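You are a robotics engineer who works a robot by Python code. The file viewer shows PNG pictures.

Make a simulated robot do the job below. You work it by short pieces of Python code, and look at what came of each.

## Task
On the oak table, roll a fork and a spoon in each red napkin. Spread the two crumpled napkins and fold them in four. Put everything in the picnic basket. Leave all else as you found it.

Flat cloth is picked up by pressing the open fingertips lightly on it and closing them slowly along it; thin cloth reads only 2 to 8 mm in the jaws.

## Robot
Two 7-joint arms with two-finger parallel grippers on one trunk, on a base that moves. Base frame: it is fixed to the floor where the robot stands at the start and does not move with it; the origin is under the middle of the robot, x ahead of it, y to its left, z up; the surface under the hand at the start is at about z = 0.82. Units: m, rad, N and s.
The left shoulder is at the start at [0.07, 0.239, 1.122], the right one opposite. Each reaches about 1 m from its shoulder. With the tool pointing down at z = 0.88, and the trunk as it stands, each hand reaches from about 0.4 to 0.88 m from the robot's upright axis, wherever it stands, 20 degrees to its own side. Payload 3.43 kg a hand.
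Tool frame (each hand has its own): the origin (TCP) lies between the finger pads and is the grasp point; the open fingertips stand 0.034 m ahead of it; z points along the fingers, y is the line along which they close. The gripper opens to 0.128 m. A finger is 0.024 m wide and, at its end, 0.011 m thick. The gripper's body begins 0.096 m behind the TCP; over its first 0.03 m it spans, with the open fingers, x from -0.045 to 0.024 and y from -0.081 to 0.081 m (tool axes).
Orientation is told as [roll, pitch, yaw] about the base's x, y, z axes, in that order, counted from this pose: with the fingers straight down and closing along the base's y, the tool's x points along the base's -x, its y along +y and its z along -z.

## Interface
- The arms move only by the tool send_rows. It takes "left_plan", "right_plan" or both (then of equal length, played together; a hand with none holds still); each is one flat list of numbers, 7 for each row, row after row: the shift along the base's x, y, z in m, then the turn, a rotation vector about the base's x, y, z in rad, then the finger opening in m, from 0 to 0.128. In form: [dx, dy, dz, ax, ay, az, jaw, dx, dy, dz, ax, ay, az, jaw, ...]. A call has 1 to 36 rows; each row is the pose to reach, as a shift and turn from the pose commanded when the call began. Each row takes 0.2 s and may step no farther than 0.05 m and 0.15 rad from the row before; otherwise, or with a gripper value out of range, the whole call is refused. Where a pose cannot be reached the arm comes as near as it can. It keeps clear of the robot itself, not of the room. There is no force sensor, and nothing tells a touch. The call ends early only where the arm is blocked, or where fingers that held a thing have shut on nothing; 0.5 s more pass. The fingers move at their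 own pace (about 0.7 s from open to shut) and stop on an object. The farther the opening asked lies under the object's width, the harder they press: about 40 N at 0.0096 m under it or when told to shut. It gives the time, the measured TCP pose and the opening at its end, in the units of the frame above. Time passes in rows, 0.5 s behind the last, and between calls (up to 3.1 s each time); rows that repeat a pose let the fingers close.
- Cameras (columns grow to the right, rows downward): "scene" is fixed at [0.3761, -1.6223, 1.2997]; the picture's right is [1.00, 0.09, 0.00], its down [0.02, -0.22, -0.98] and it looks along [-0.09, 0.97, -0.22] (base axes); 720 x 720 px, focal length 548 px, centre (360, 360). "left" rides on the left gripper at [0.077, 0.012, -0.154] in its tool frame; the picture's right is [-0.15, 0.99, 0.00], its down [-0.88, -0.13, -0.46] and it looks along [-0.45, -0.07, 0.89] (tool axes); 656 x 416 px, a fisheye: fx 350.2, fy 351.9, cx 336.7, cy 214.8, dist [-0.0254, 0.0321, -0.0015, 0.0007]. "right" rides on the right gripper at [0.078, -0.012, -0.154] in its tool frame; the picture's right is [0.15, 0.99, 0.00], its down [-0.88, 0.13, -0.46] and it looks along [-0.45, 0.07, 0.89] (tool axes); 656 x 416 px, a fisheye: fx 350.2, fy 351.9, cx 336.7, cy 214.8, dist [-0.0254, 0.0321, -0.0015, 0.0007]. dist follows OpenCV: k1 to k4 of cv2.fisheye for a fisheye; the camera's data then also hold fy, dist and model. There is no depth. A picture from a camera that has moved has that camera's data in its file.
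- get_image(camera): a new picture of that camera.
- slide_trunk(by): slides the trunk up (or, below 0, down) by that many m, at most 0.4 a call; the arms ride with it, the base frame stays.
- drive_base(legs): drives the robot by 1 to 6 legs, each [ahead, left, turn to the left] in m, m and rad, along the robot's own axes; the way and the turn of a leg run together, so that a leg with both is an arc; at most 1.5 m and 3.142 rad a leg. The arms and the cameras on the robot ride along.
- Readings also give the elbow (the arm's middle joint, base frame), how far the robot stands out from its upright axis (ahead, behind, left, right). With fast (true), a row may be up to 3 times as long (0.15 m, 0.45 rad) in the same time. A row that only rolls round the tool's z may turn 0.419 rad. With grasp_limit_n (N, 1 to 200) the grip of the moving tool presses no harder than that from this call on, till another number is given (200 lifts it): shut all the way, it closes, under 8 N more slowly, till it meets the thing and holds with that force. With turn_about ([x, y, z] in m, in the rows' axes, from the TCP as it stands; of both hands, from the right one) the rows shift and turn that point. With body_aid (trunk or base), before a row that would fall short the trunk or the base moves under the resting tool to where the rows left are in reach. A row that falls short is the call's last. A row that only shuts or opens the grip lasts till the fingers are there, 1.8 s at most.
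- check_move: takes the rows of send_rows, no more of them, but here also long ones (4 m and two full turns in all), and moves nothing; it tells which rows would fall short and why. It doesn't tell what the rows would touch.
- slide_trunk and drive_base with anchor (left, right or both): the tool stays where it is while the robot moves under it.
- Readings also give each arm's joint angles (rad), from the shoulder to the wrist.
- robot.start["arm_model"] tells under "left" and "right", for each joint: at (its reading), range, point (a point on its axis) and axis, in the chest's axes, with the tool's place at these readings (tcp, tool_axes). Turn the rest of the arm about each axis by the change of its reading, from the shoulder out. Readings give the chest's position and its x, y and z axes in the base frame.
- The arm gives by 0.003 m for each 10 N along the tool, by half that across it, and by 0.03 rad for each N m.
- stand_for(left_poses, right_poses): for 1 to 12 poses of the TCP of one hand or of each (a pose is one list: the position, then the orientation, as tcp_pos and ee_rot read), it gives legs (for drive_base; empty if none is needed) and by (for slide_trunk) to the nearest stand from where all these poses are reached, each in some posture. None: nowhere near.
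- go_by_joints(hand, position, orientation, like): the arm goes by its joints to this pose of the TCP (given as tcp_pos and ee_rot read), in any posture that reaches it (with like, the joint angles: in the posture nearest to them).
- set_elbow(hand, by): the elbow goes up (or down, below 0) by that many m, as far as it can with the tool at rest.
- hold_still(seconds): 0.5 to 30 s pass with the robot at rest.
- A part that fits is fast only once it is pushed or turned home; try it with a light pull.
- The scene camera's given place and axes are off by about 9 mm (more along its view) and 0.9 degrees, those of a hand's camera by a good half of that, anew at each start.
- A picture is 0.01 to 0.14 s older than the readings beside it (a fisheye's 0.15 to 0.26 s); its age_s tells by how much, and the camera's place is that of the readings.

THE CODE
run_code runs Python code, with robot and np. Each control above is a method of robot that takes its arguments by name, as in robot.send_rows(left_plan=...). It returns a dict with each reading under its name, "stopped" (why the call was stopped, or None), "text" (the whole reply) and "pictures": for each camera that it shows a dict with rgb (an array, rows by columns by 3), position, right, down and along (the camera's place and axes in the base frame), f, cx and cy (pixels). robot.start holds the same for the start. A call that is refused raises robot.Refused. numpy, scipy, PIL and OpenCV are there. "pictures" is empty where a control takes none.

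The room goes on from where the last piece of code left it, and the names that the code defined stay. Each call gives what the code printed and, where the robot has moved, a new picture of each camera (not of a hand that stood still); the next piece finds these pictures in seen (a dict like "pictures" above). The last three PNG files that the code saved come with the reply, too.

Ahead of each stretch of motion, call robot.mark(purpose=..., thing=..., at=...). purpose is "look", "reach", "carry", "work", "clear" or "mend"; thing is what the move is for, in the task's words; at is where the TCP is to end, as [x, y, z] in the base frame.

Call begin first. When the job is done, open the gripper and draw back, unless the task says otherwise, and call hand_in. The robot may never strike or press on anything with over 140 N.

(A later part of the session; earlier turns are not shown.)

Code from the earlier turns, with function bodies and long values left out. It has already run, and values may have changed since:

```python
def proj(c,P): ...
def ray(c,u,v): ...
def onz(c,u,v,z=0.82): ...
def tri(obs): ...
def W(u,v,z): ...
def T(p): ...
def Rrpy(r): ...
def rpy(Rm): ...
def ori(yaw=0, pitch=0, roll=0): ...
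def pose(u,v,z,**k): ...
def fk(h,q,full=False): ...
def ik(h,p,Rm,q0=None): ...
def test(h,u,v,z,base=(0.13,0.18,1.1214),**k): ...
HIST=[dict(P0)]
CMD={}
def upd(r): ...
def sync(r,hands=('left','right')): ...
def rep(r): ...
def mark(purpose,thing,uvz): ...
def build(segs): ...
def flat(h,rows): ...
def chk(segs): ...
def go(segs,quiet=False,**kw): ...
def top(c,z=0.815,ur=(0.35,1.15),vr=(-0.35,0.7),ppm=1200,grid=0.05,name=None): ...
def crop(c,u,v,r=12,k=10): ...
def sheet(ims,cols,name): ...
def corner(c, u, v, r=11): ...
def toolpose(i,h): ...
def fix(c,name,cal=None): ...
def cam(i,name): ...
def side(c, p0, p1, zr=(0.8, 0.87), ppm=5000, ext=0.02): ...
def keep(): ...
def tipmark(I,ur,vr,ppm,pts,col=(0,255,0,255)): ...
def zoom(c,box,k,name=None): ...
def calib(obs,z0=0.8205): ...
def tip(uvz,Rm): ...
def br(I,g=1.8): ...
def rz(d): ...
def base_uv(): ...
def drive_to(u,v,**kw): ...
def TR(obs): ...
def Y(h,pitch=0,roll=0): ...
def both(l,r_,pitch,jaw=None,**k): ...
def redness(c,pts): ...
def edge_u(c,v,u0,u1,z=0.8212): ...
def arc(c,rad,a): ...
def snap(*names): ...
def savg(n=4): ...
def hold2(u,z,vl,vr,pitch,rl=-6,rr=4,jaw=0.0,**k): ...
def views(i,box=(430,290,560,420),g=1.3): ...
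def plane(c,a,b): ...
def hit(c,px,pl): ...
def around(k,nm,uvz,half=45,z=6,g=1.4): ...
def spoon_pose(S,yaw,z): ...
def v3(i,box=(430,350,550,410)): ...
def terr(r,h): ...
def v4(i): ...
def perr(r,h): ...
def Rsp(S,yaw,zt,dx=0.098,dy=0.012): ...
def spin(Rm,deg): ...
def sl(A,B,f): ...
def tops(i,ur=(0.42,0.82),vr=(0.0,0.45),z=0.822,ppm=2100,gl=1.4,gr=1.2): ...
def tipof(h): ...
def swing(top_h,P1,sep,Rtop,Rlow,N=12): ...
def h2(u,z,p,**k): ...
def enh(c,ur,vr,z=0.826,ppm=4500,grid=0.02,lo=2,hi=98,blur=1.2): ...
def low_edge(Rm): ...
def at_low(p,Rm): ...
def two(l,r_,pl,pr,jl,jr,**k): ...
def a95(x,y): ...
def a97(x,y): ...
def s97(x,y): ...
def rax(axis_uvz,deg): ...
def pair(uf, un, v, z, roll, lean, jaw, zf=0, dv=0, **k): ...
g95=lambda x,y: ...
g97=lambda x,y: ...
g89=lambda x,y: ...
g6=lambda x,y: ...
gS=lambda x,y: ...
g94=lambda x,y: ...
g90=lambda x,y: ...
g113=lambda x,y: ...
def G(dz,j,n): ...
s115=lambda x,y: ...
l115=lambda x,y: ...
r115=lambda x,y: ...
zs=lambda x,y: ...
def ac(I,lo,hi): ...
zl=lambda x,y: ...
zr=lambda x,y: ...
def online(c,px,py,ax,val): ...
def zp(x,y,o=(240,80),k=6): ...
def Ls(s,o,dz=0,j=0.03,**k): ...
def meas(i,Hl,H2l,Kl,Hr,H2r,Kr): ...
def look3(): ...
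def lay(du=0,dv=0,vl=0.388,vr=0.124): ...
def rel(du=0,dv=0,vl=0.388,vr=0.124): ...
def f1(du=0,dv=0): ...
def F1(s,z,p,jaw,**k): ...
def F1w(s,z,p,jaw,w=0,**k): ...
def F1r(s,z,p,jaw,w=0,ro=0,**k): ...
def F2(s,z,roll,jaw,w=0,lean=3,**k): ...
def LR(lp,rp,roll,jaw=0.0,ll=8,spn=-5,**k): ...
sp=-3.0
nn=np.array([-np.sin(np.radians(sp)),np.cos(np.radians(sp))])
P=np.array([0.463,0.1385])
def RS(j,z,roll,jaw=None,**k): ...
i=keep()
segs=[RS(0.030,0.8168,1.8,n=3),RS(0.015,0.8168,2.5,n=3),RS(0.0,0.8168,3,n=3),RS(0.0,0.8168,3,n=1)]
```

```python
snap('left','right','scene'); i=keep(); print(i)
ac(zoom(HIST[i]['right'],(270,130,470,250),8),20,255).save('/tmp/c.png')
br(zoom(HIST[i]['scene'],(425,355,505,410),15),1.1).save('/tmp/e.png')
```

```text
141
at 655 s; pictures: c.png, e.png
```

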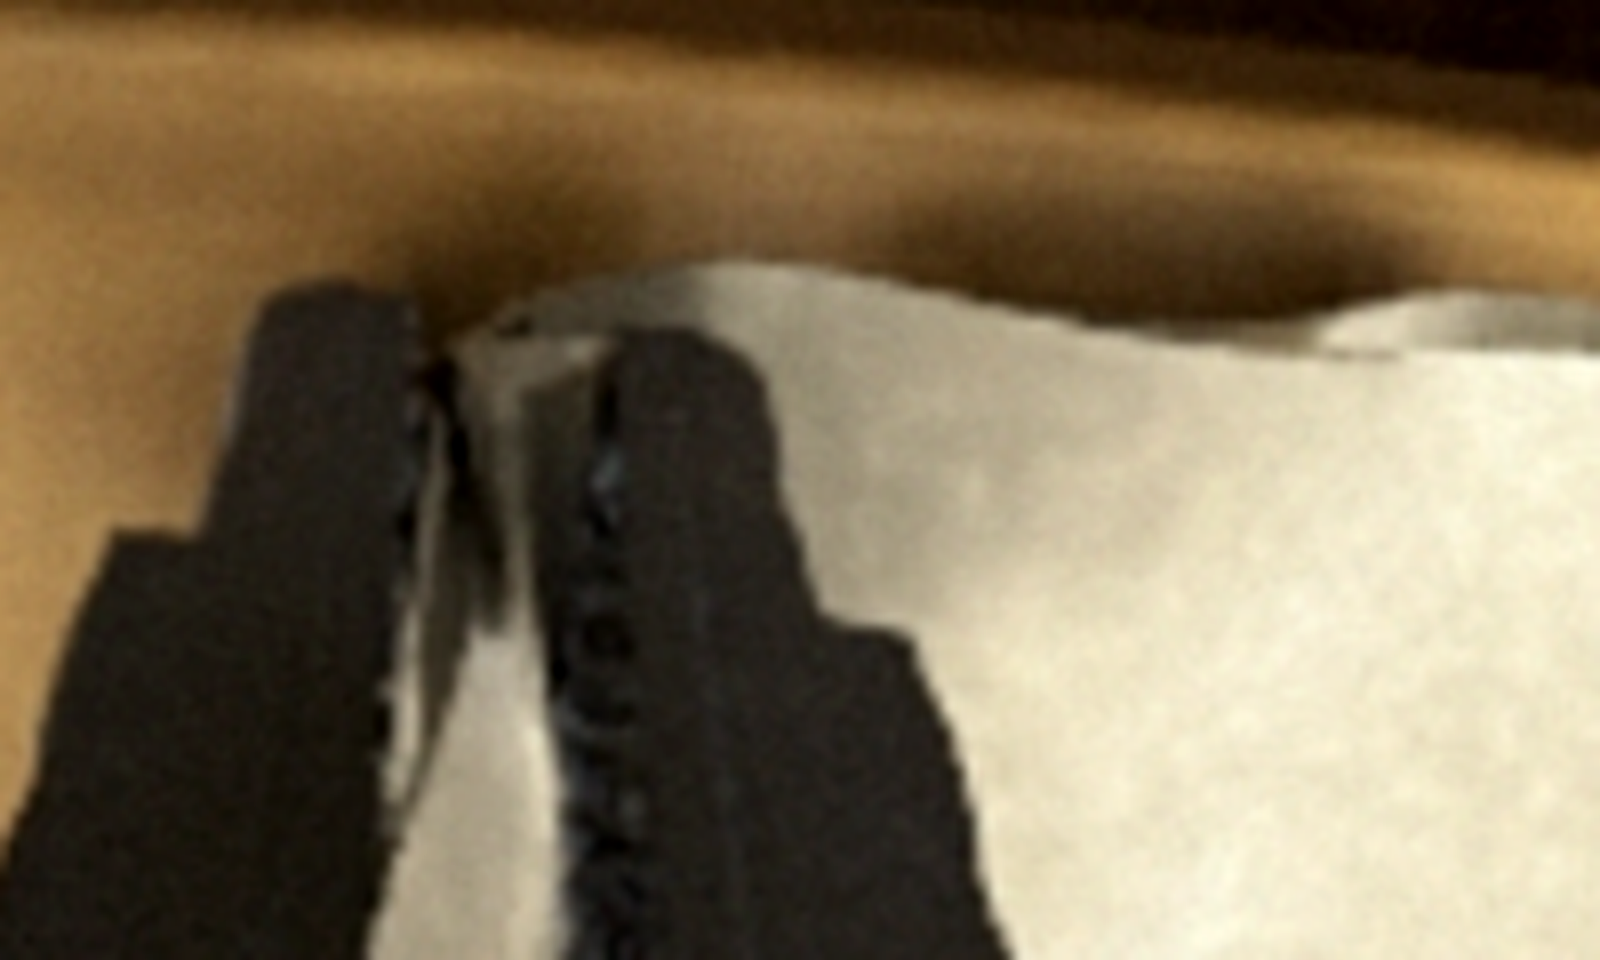

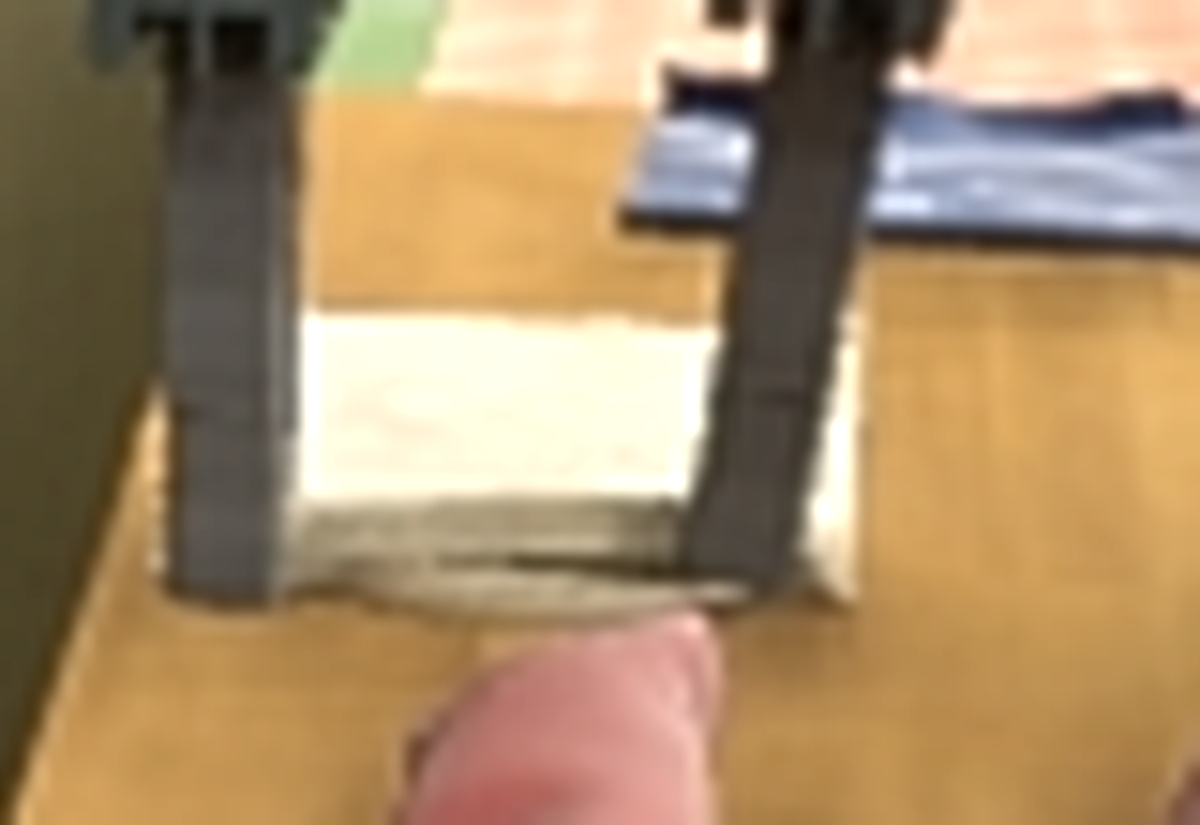

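```python
ang2=-2.0
GF0=np.array([0.568,0.098]); GN0=np.array([0.463,0.1045])
GF1=np.array([0.572,0.396]); GN1=np.array([0.470,0.402])
segs=[F2(0.033,0.838,2,0,lean=4,n=3),F2(0.046,0.866,0,0,n=3)]
mark('work','grey napkin: second fold',tip((0.572,0.355,0.838),ori(yaw=178,roll=-30)))
r=go(segs,grasp_limit_n=25)
```

```text
t 657.1 stopped: None
left uvz [0.5695 0.1442 0.8998] err mm [-0.9  0.6 -0.2] rot err [ 0.     0.006 -0.002] jaw 0.0023 q [ 1.71 -0.08 -2.1   1.33 -1.22  1.11  1.23]
right uvz [0.4612 0.1514 0.8995] err mm [-1.1  1.3 -0.5] rot err [0.005 0.005 0.002] jaw 0.0109 q [ 1.7   0.47 -2.05  2.12 -1.76  1.16 -1.42]
at 657 s; pictures: scene, right, left
```

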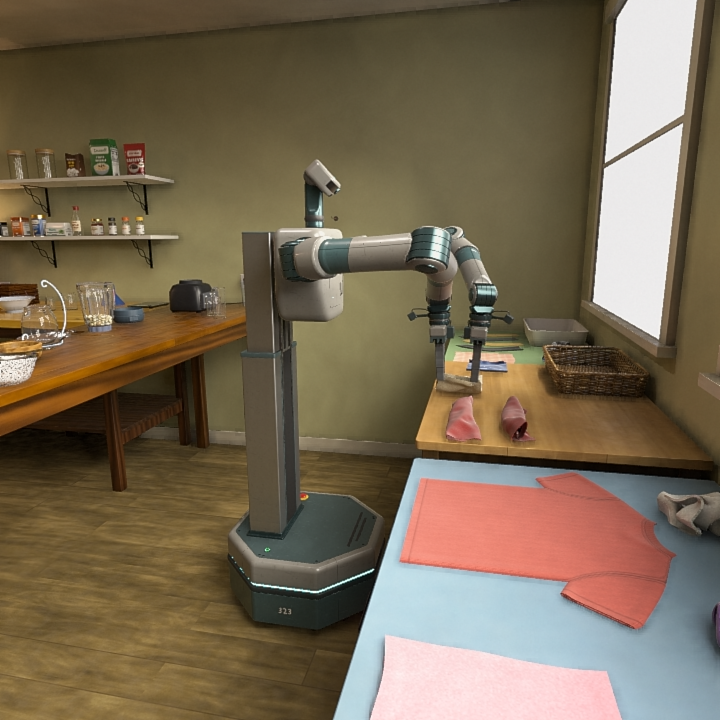

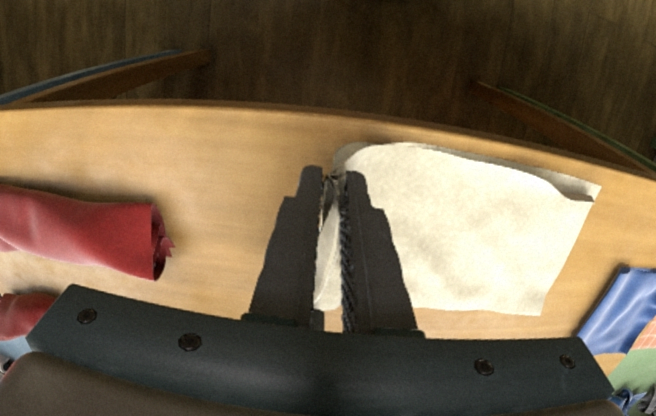

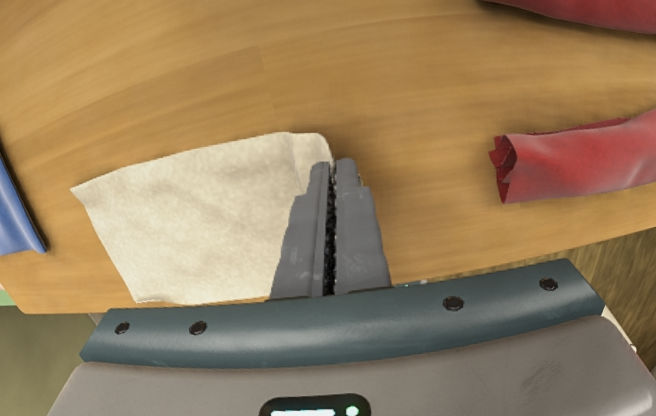

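```python
snap('left','right','scene'); i=keep(); print(i)
tops(i,ur=(0.42,0.66),vr=(0.08,0.42),z=0.823,ppm=2800,gl=1.0,gr=1.0)
ac(zoom(HIST[i]['right'],(270,130,470,250),8),20,255).save('/tmp/c.png')
br(zoom(HIST[i]['scene'],(425,355,505,410),15),1.1).save('/tmp/e.png')
```

```text
142
at 657 s; pictures: b.png, c.png, e.png
```

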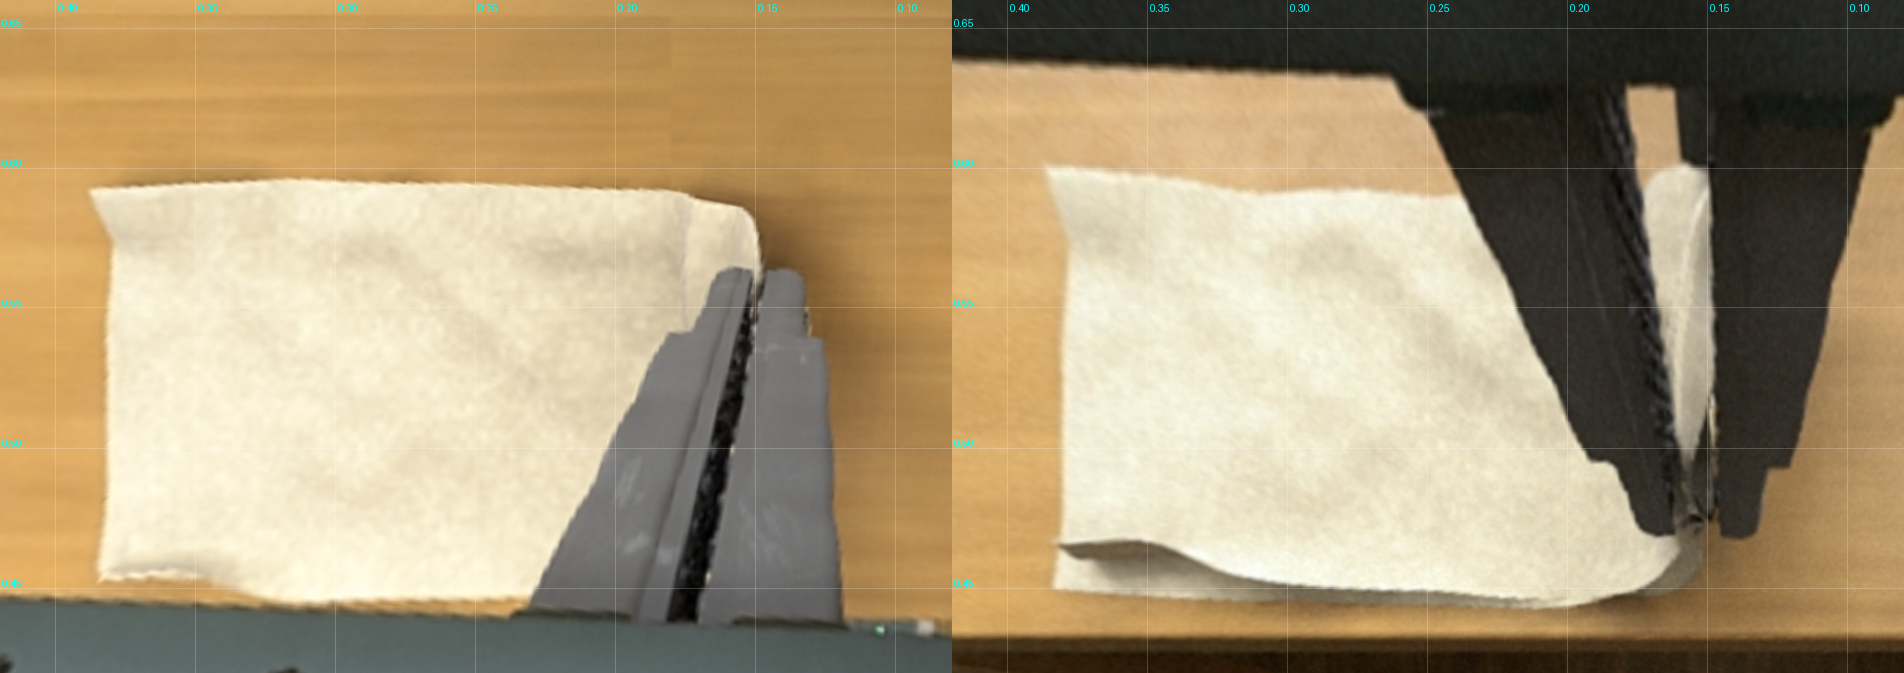

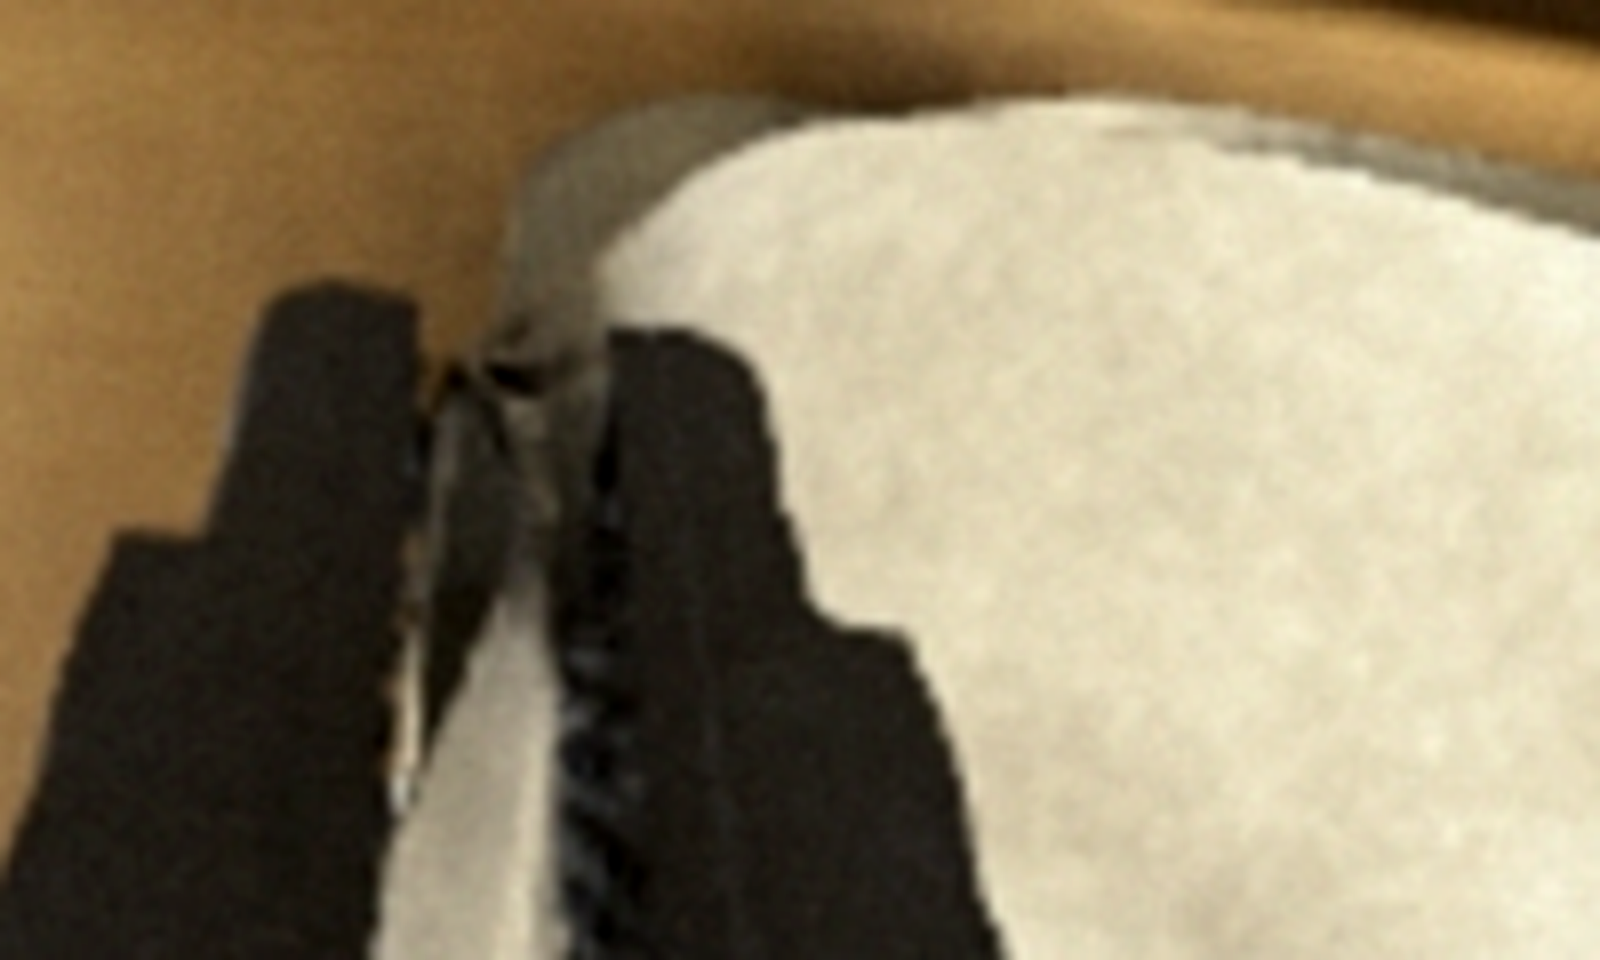

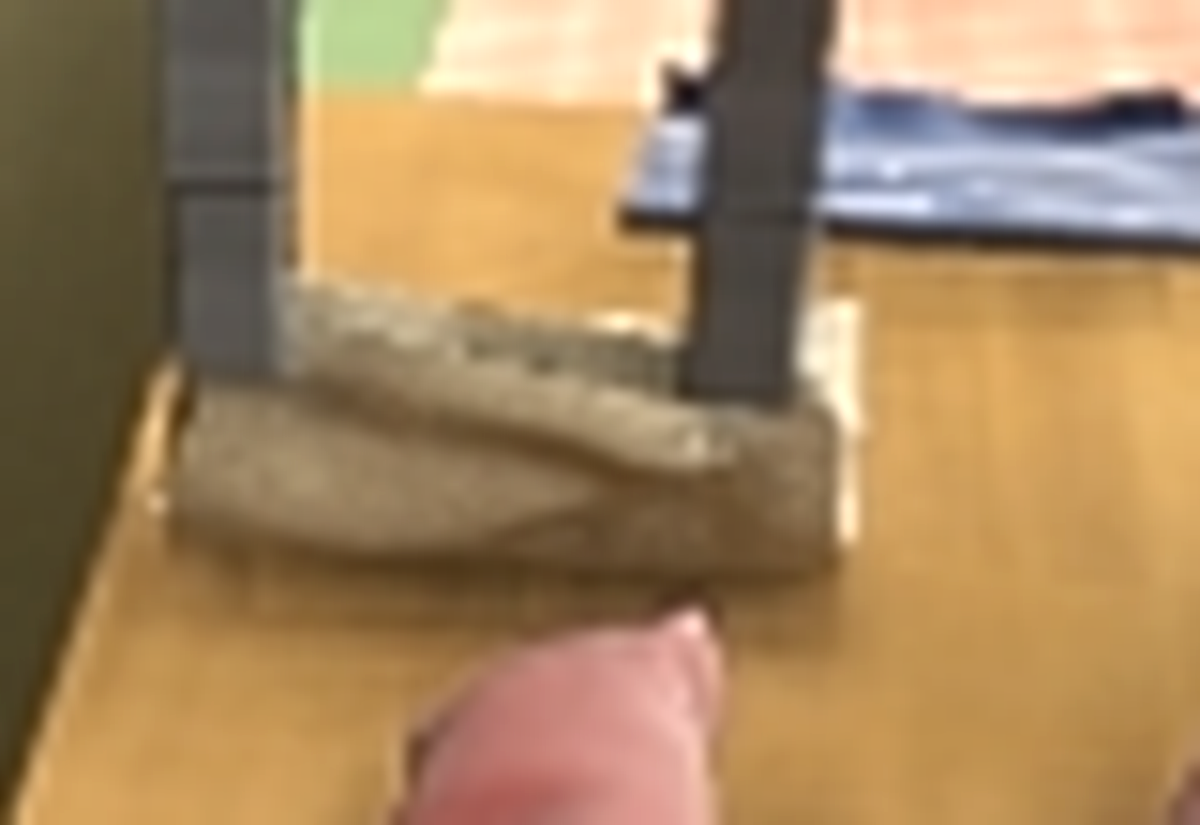

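```python
ang2=-1.0
GF0=np.array([0.568,0.090]); GN0=np.array([0.463,0.094]); GF1=np.array([0.573,0.390]); GN1=np.array([0.467,0.394])
segs=[F2(0.074,0.893,-3,0,n=2),F2(0.11,0.920,-7,0,n=2),F2(0.148,0.924,-11,0,n=2),F2(0.20,0.911,-17,0,n=2),F2(0.238,0.876,-24,0,n=2),F2(0.256,0.848,-31,0,n=2),F2(0.261,0.841,-34,0,n=1)]
r=chk(segs)
if 'every row' in r['text']: r=go(segs,grasp_limit_n=25)
```

```text
13 rows: every row is in reach
t 661.1 stopped: None
left uvz [0.5732 0.3701 0.8697] err mm [-1.2  0.2  0.6] rot err [ 0.001  0.002 -0.   ] jaw 0.0023 q [ 1.5   0.68 -1.94  1.65 -1.12  0.76  0.62]
right uvz [0.4644 0.3753 0.8688] err mm [-0.7  1.3 -0.3] rot err [0.002 0.001 0.001] jaw 0.002 q [ 1.55 -0.4  -2.09  1.23 -1.43  1.67 -1.53]
at 661 s; pictures: scene, right, left
```

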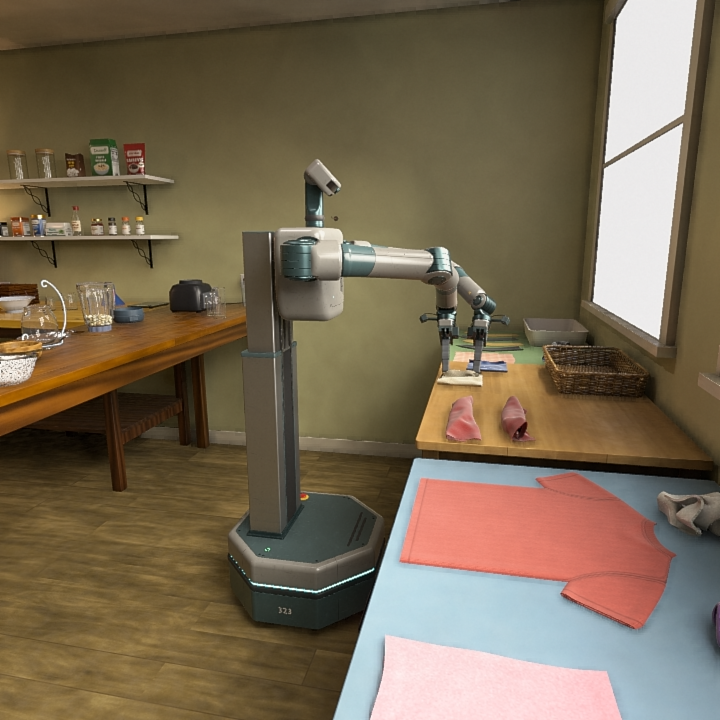

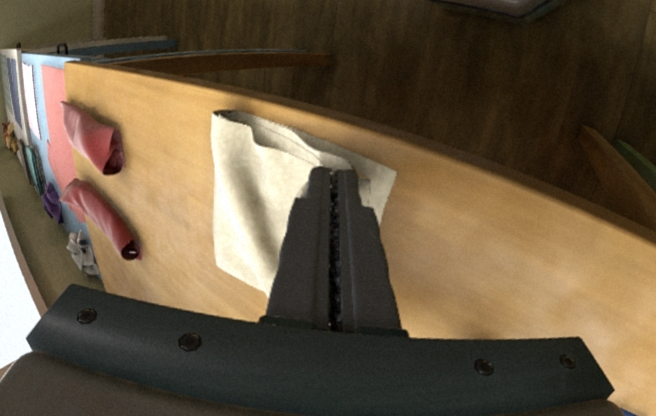

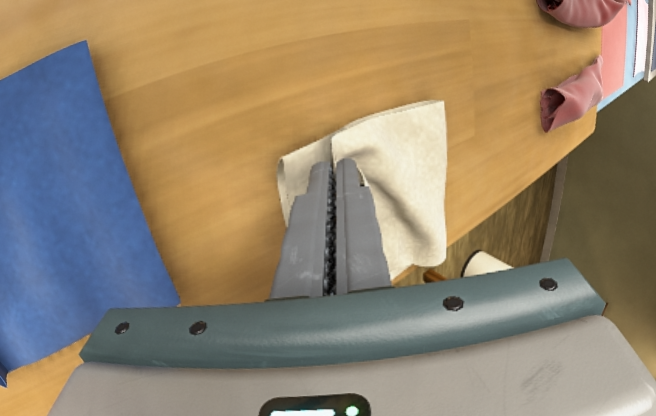

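```python
snap('left','right','scene'); i=keep(); print(i)
tops(i,ur=(0.42,0.66),vr=(0.18,0.46),z=0.825,ppm=3400,gl=1.0,gr=1.0)
br(zoom(HIST[i]['scene'],(425,350,505,405),15),1.0).save('/tmp/e.png')
```

```text
143
at 661 s; pictures: b.png, e.png
```

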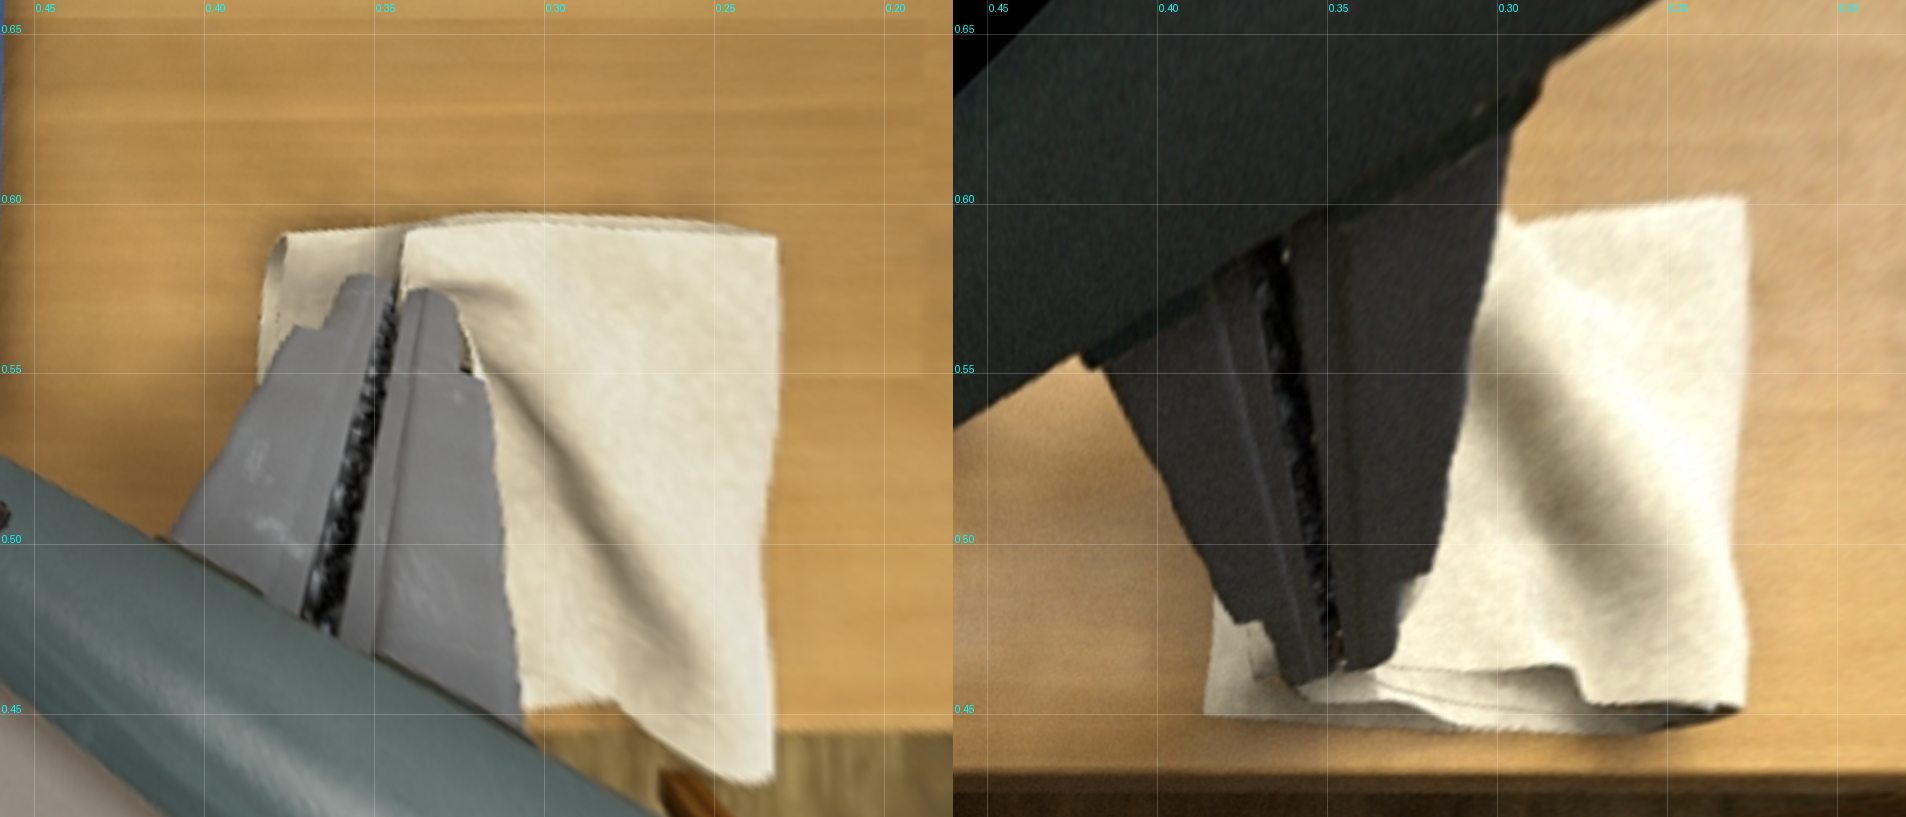

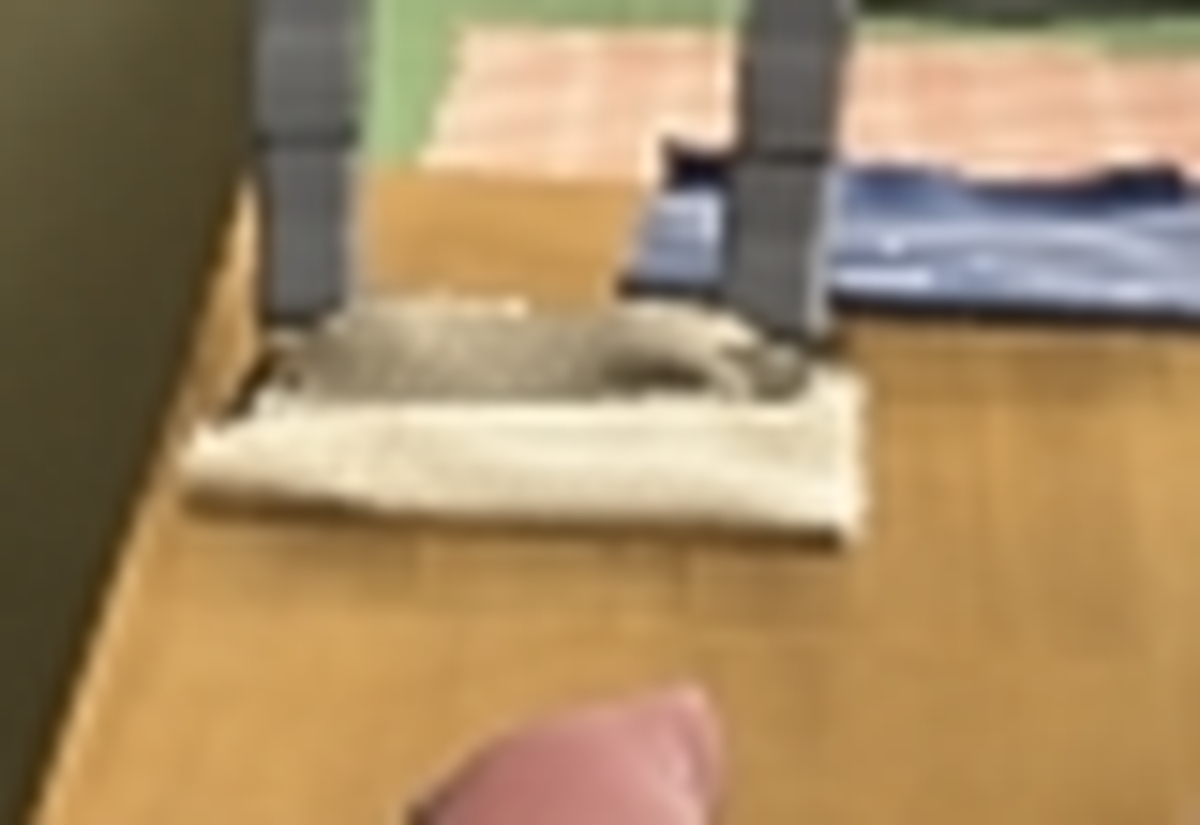

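```python
ac(zoom(HIST[143]['right'],(200,95,410,305),6),20,255).save('/tmp/c.png')
ac(zoom(HIST[143]['left'],(260,85,470,295),6),40,255).save('/tmp/d.png')
```

```text
at 661 s; pictures: c.png, d.png
```

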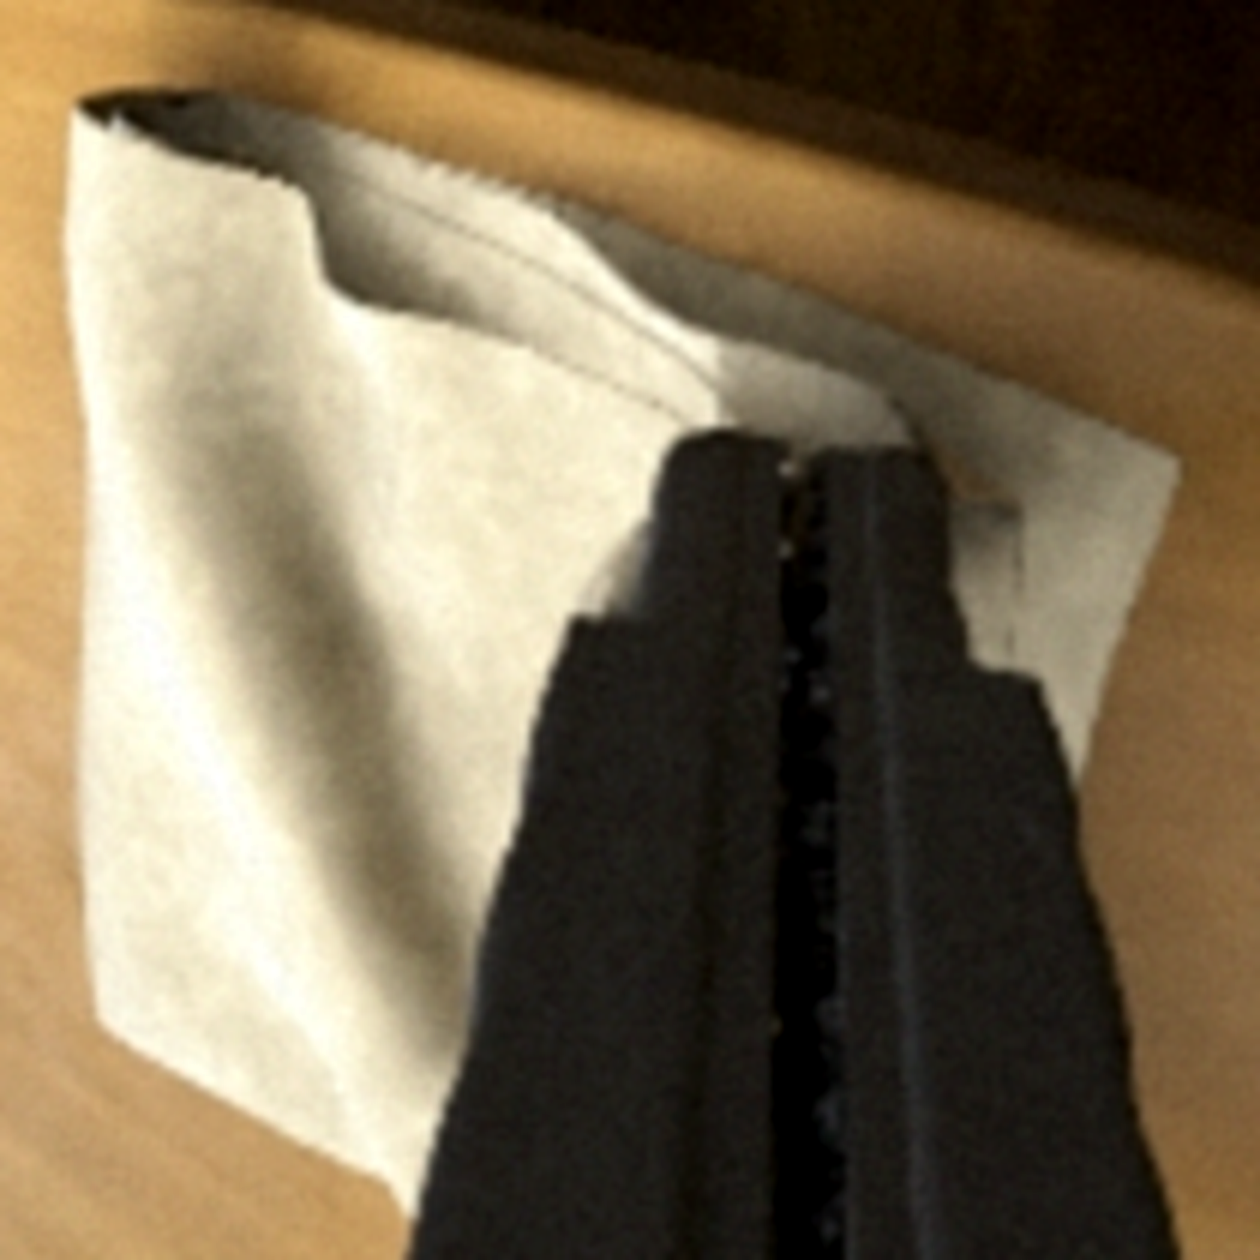

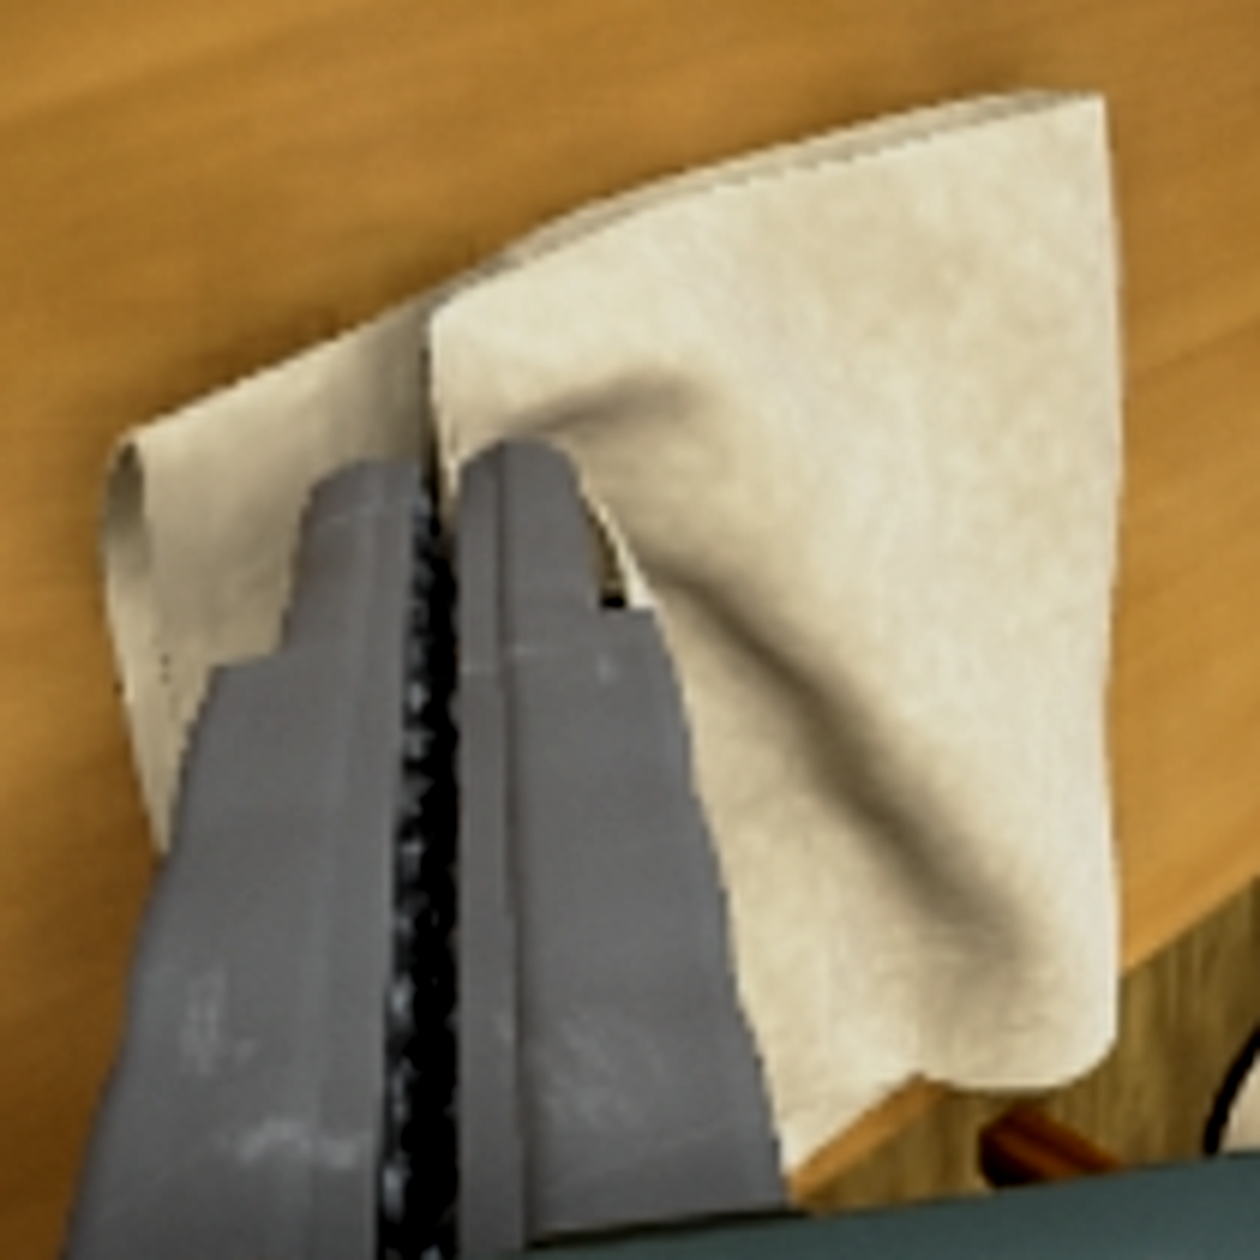

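```python
segs=[F2(0.268,0.841,-34,0.016,n=2),F2(0.281,0.843,-23,0.03,n=2),F2(0.304,0.848,-10,0.03,n=2),F2(0.326,0.866,0,0.03,n=2),F2(0.30,0.93,0,0.042,w=0.02,n=2),F2(0.25,0.95,0,0.05,w=0.03,n=2)]
r=chk(segs)
if 'every row' in r['text']:
    mark('clear','grey napkin, folded in four',tip((0.587,0.34,0.95),ori(yaw=180)))
    r=go(segs)
```

```text
12 rows: every row is in reach
t 664.1 stopped: None
left uvz [0.5879 0.3388 0.9843] err mm [-1.   0.2  0.3] rot err [ 0.002 -0.     0.001] jaw 0.0505 q [ 1.89  0.34 -2.12  1.64 -1.22  1.16  1.1 ]
right uvz [0.4484 0.3469 0.984 ] err mm [-1.3  1.5  0. ] rot err [ 0.003 -0.002  0.004] jaw 0.0502 q [ 1.71  0.06 -1.78  1.87 -1.55  1.35 -1.32]
at 664 s; pictures: scene, right, left
```

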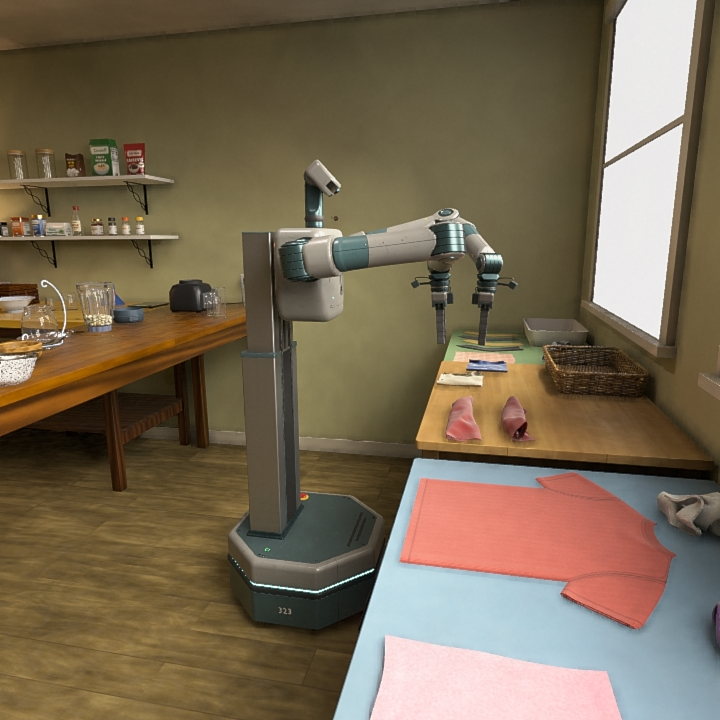

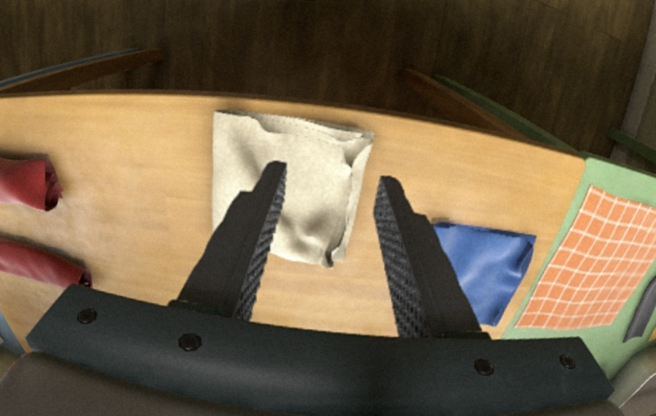

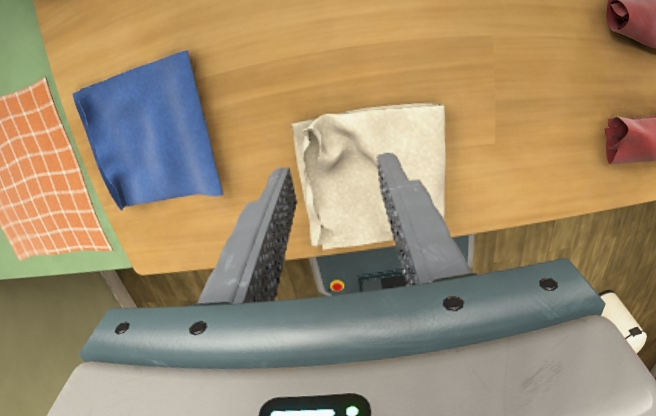

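```python
snap('left','right','scene'); i=keep(); print(i)
tops(i,ur=(0.42,0.66),vr=(0.18,0.46),z=0.826,ppm=3400,gl=0.95,gr=0.9)
br(zoom(HIST[i]['scene'],(425,350,505,405),15),1.0).save('/tmp/e.png')
```

```text
144
at 664 s; pictures: b.png, e.png
```

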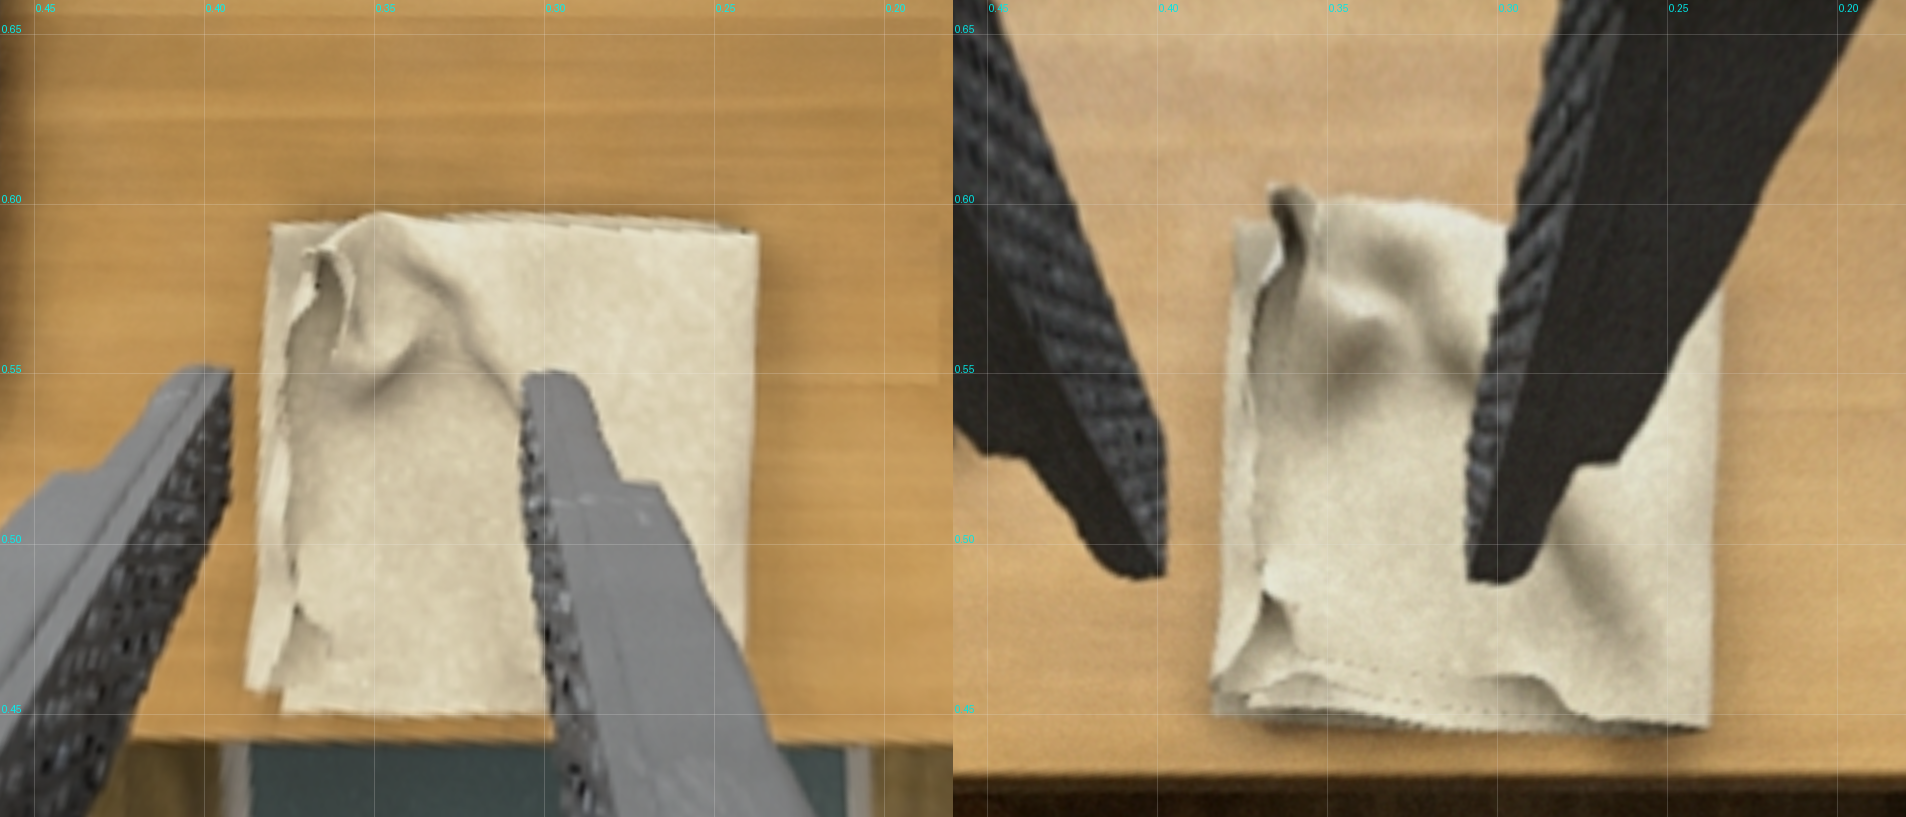

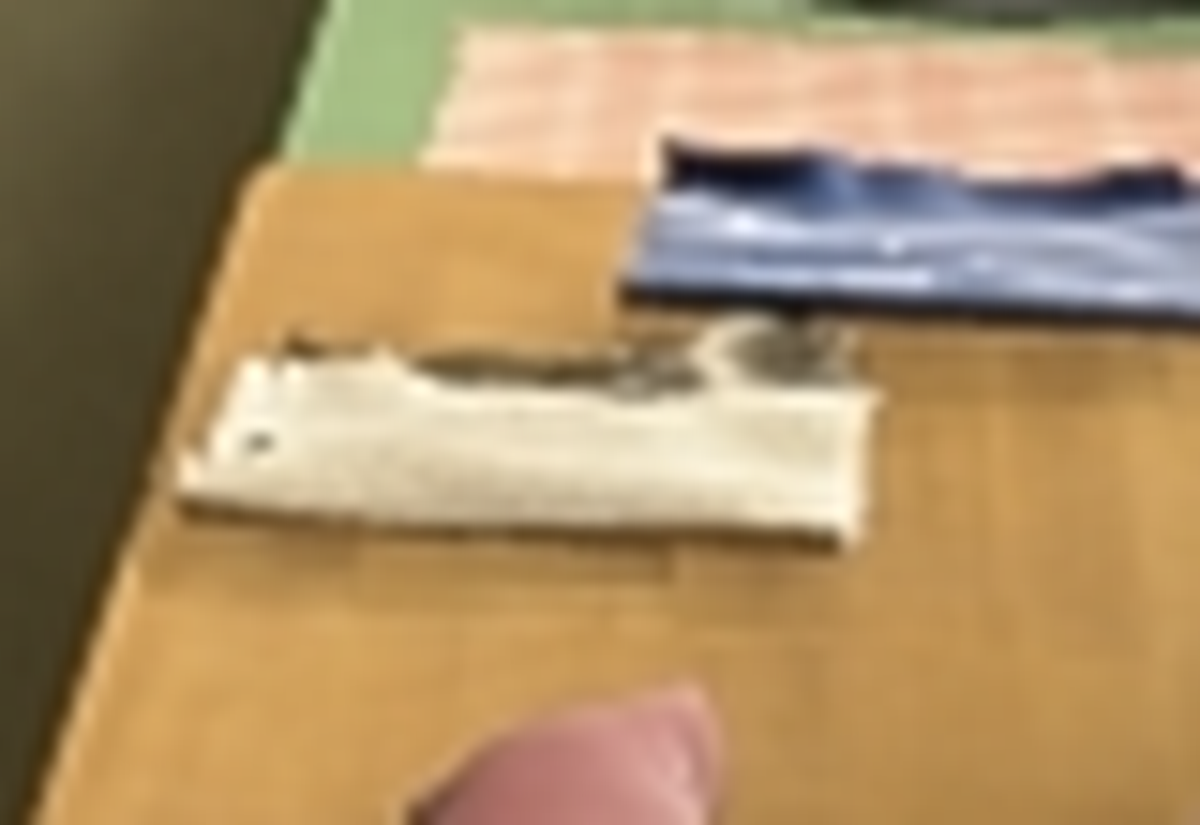

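```python
ims=[]
for i,nm in ((131,'right'),(131,'left'),(124,'right'),(132,'left')):
    ims.append(br(top(cam(i,nm),0.897,(0.76,1.16),(0.12,0.68),1650,0.05),1.8))
sheet(ims,2,'/tmp/b.png')
ims=[]
for i,nm in ((131,'right'),(131,'left'),(124,'right'),(132,'left')):
    ims.append(br(top(cam(i,nm),0.827,(0.76,1.16),(0.12,0.68),1650,0.05),1.8))
sheet(ims,2,'/tmp/c.png')
for i,nm in ((131,'right'),(131,'left'),(124,'right'),(132,'left')): print(np.round(T(np.array(cam(i,nm)['position'])),3))
```

```text
[0.569 0.111 1.385]
[0.57  0.331 1.39 ]
[0.607 0.126 1.441]
[0.739 0.313 1.103]
at 664 s; pictures: b.png, c.png
```

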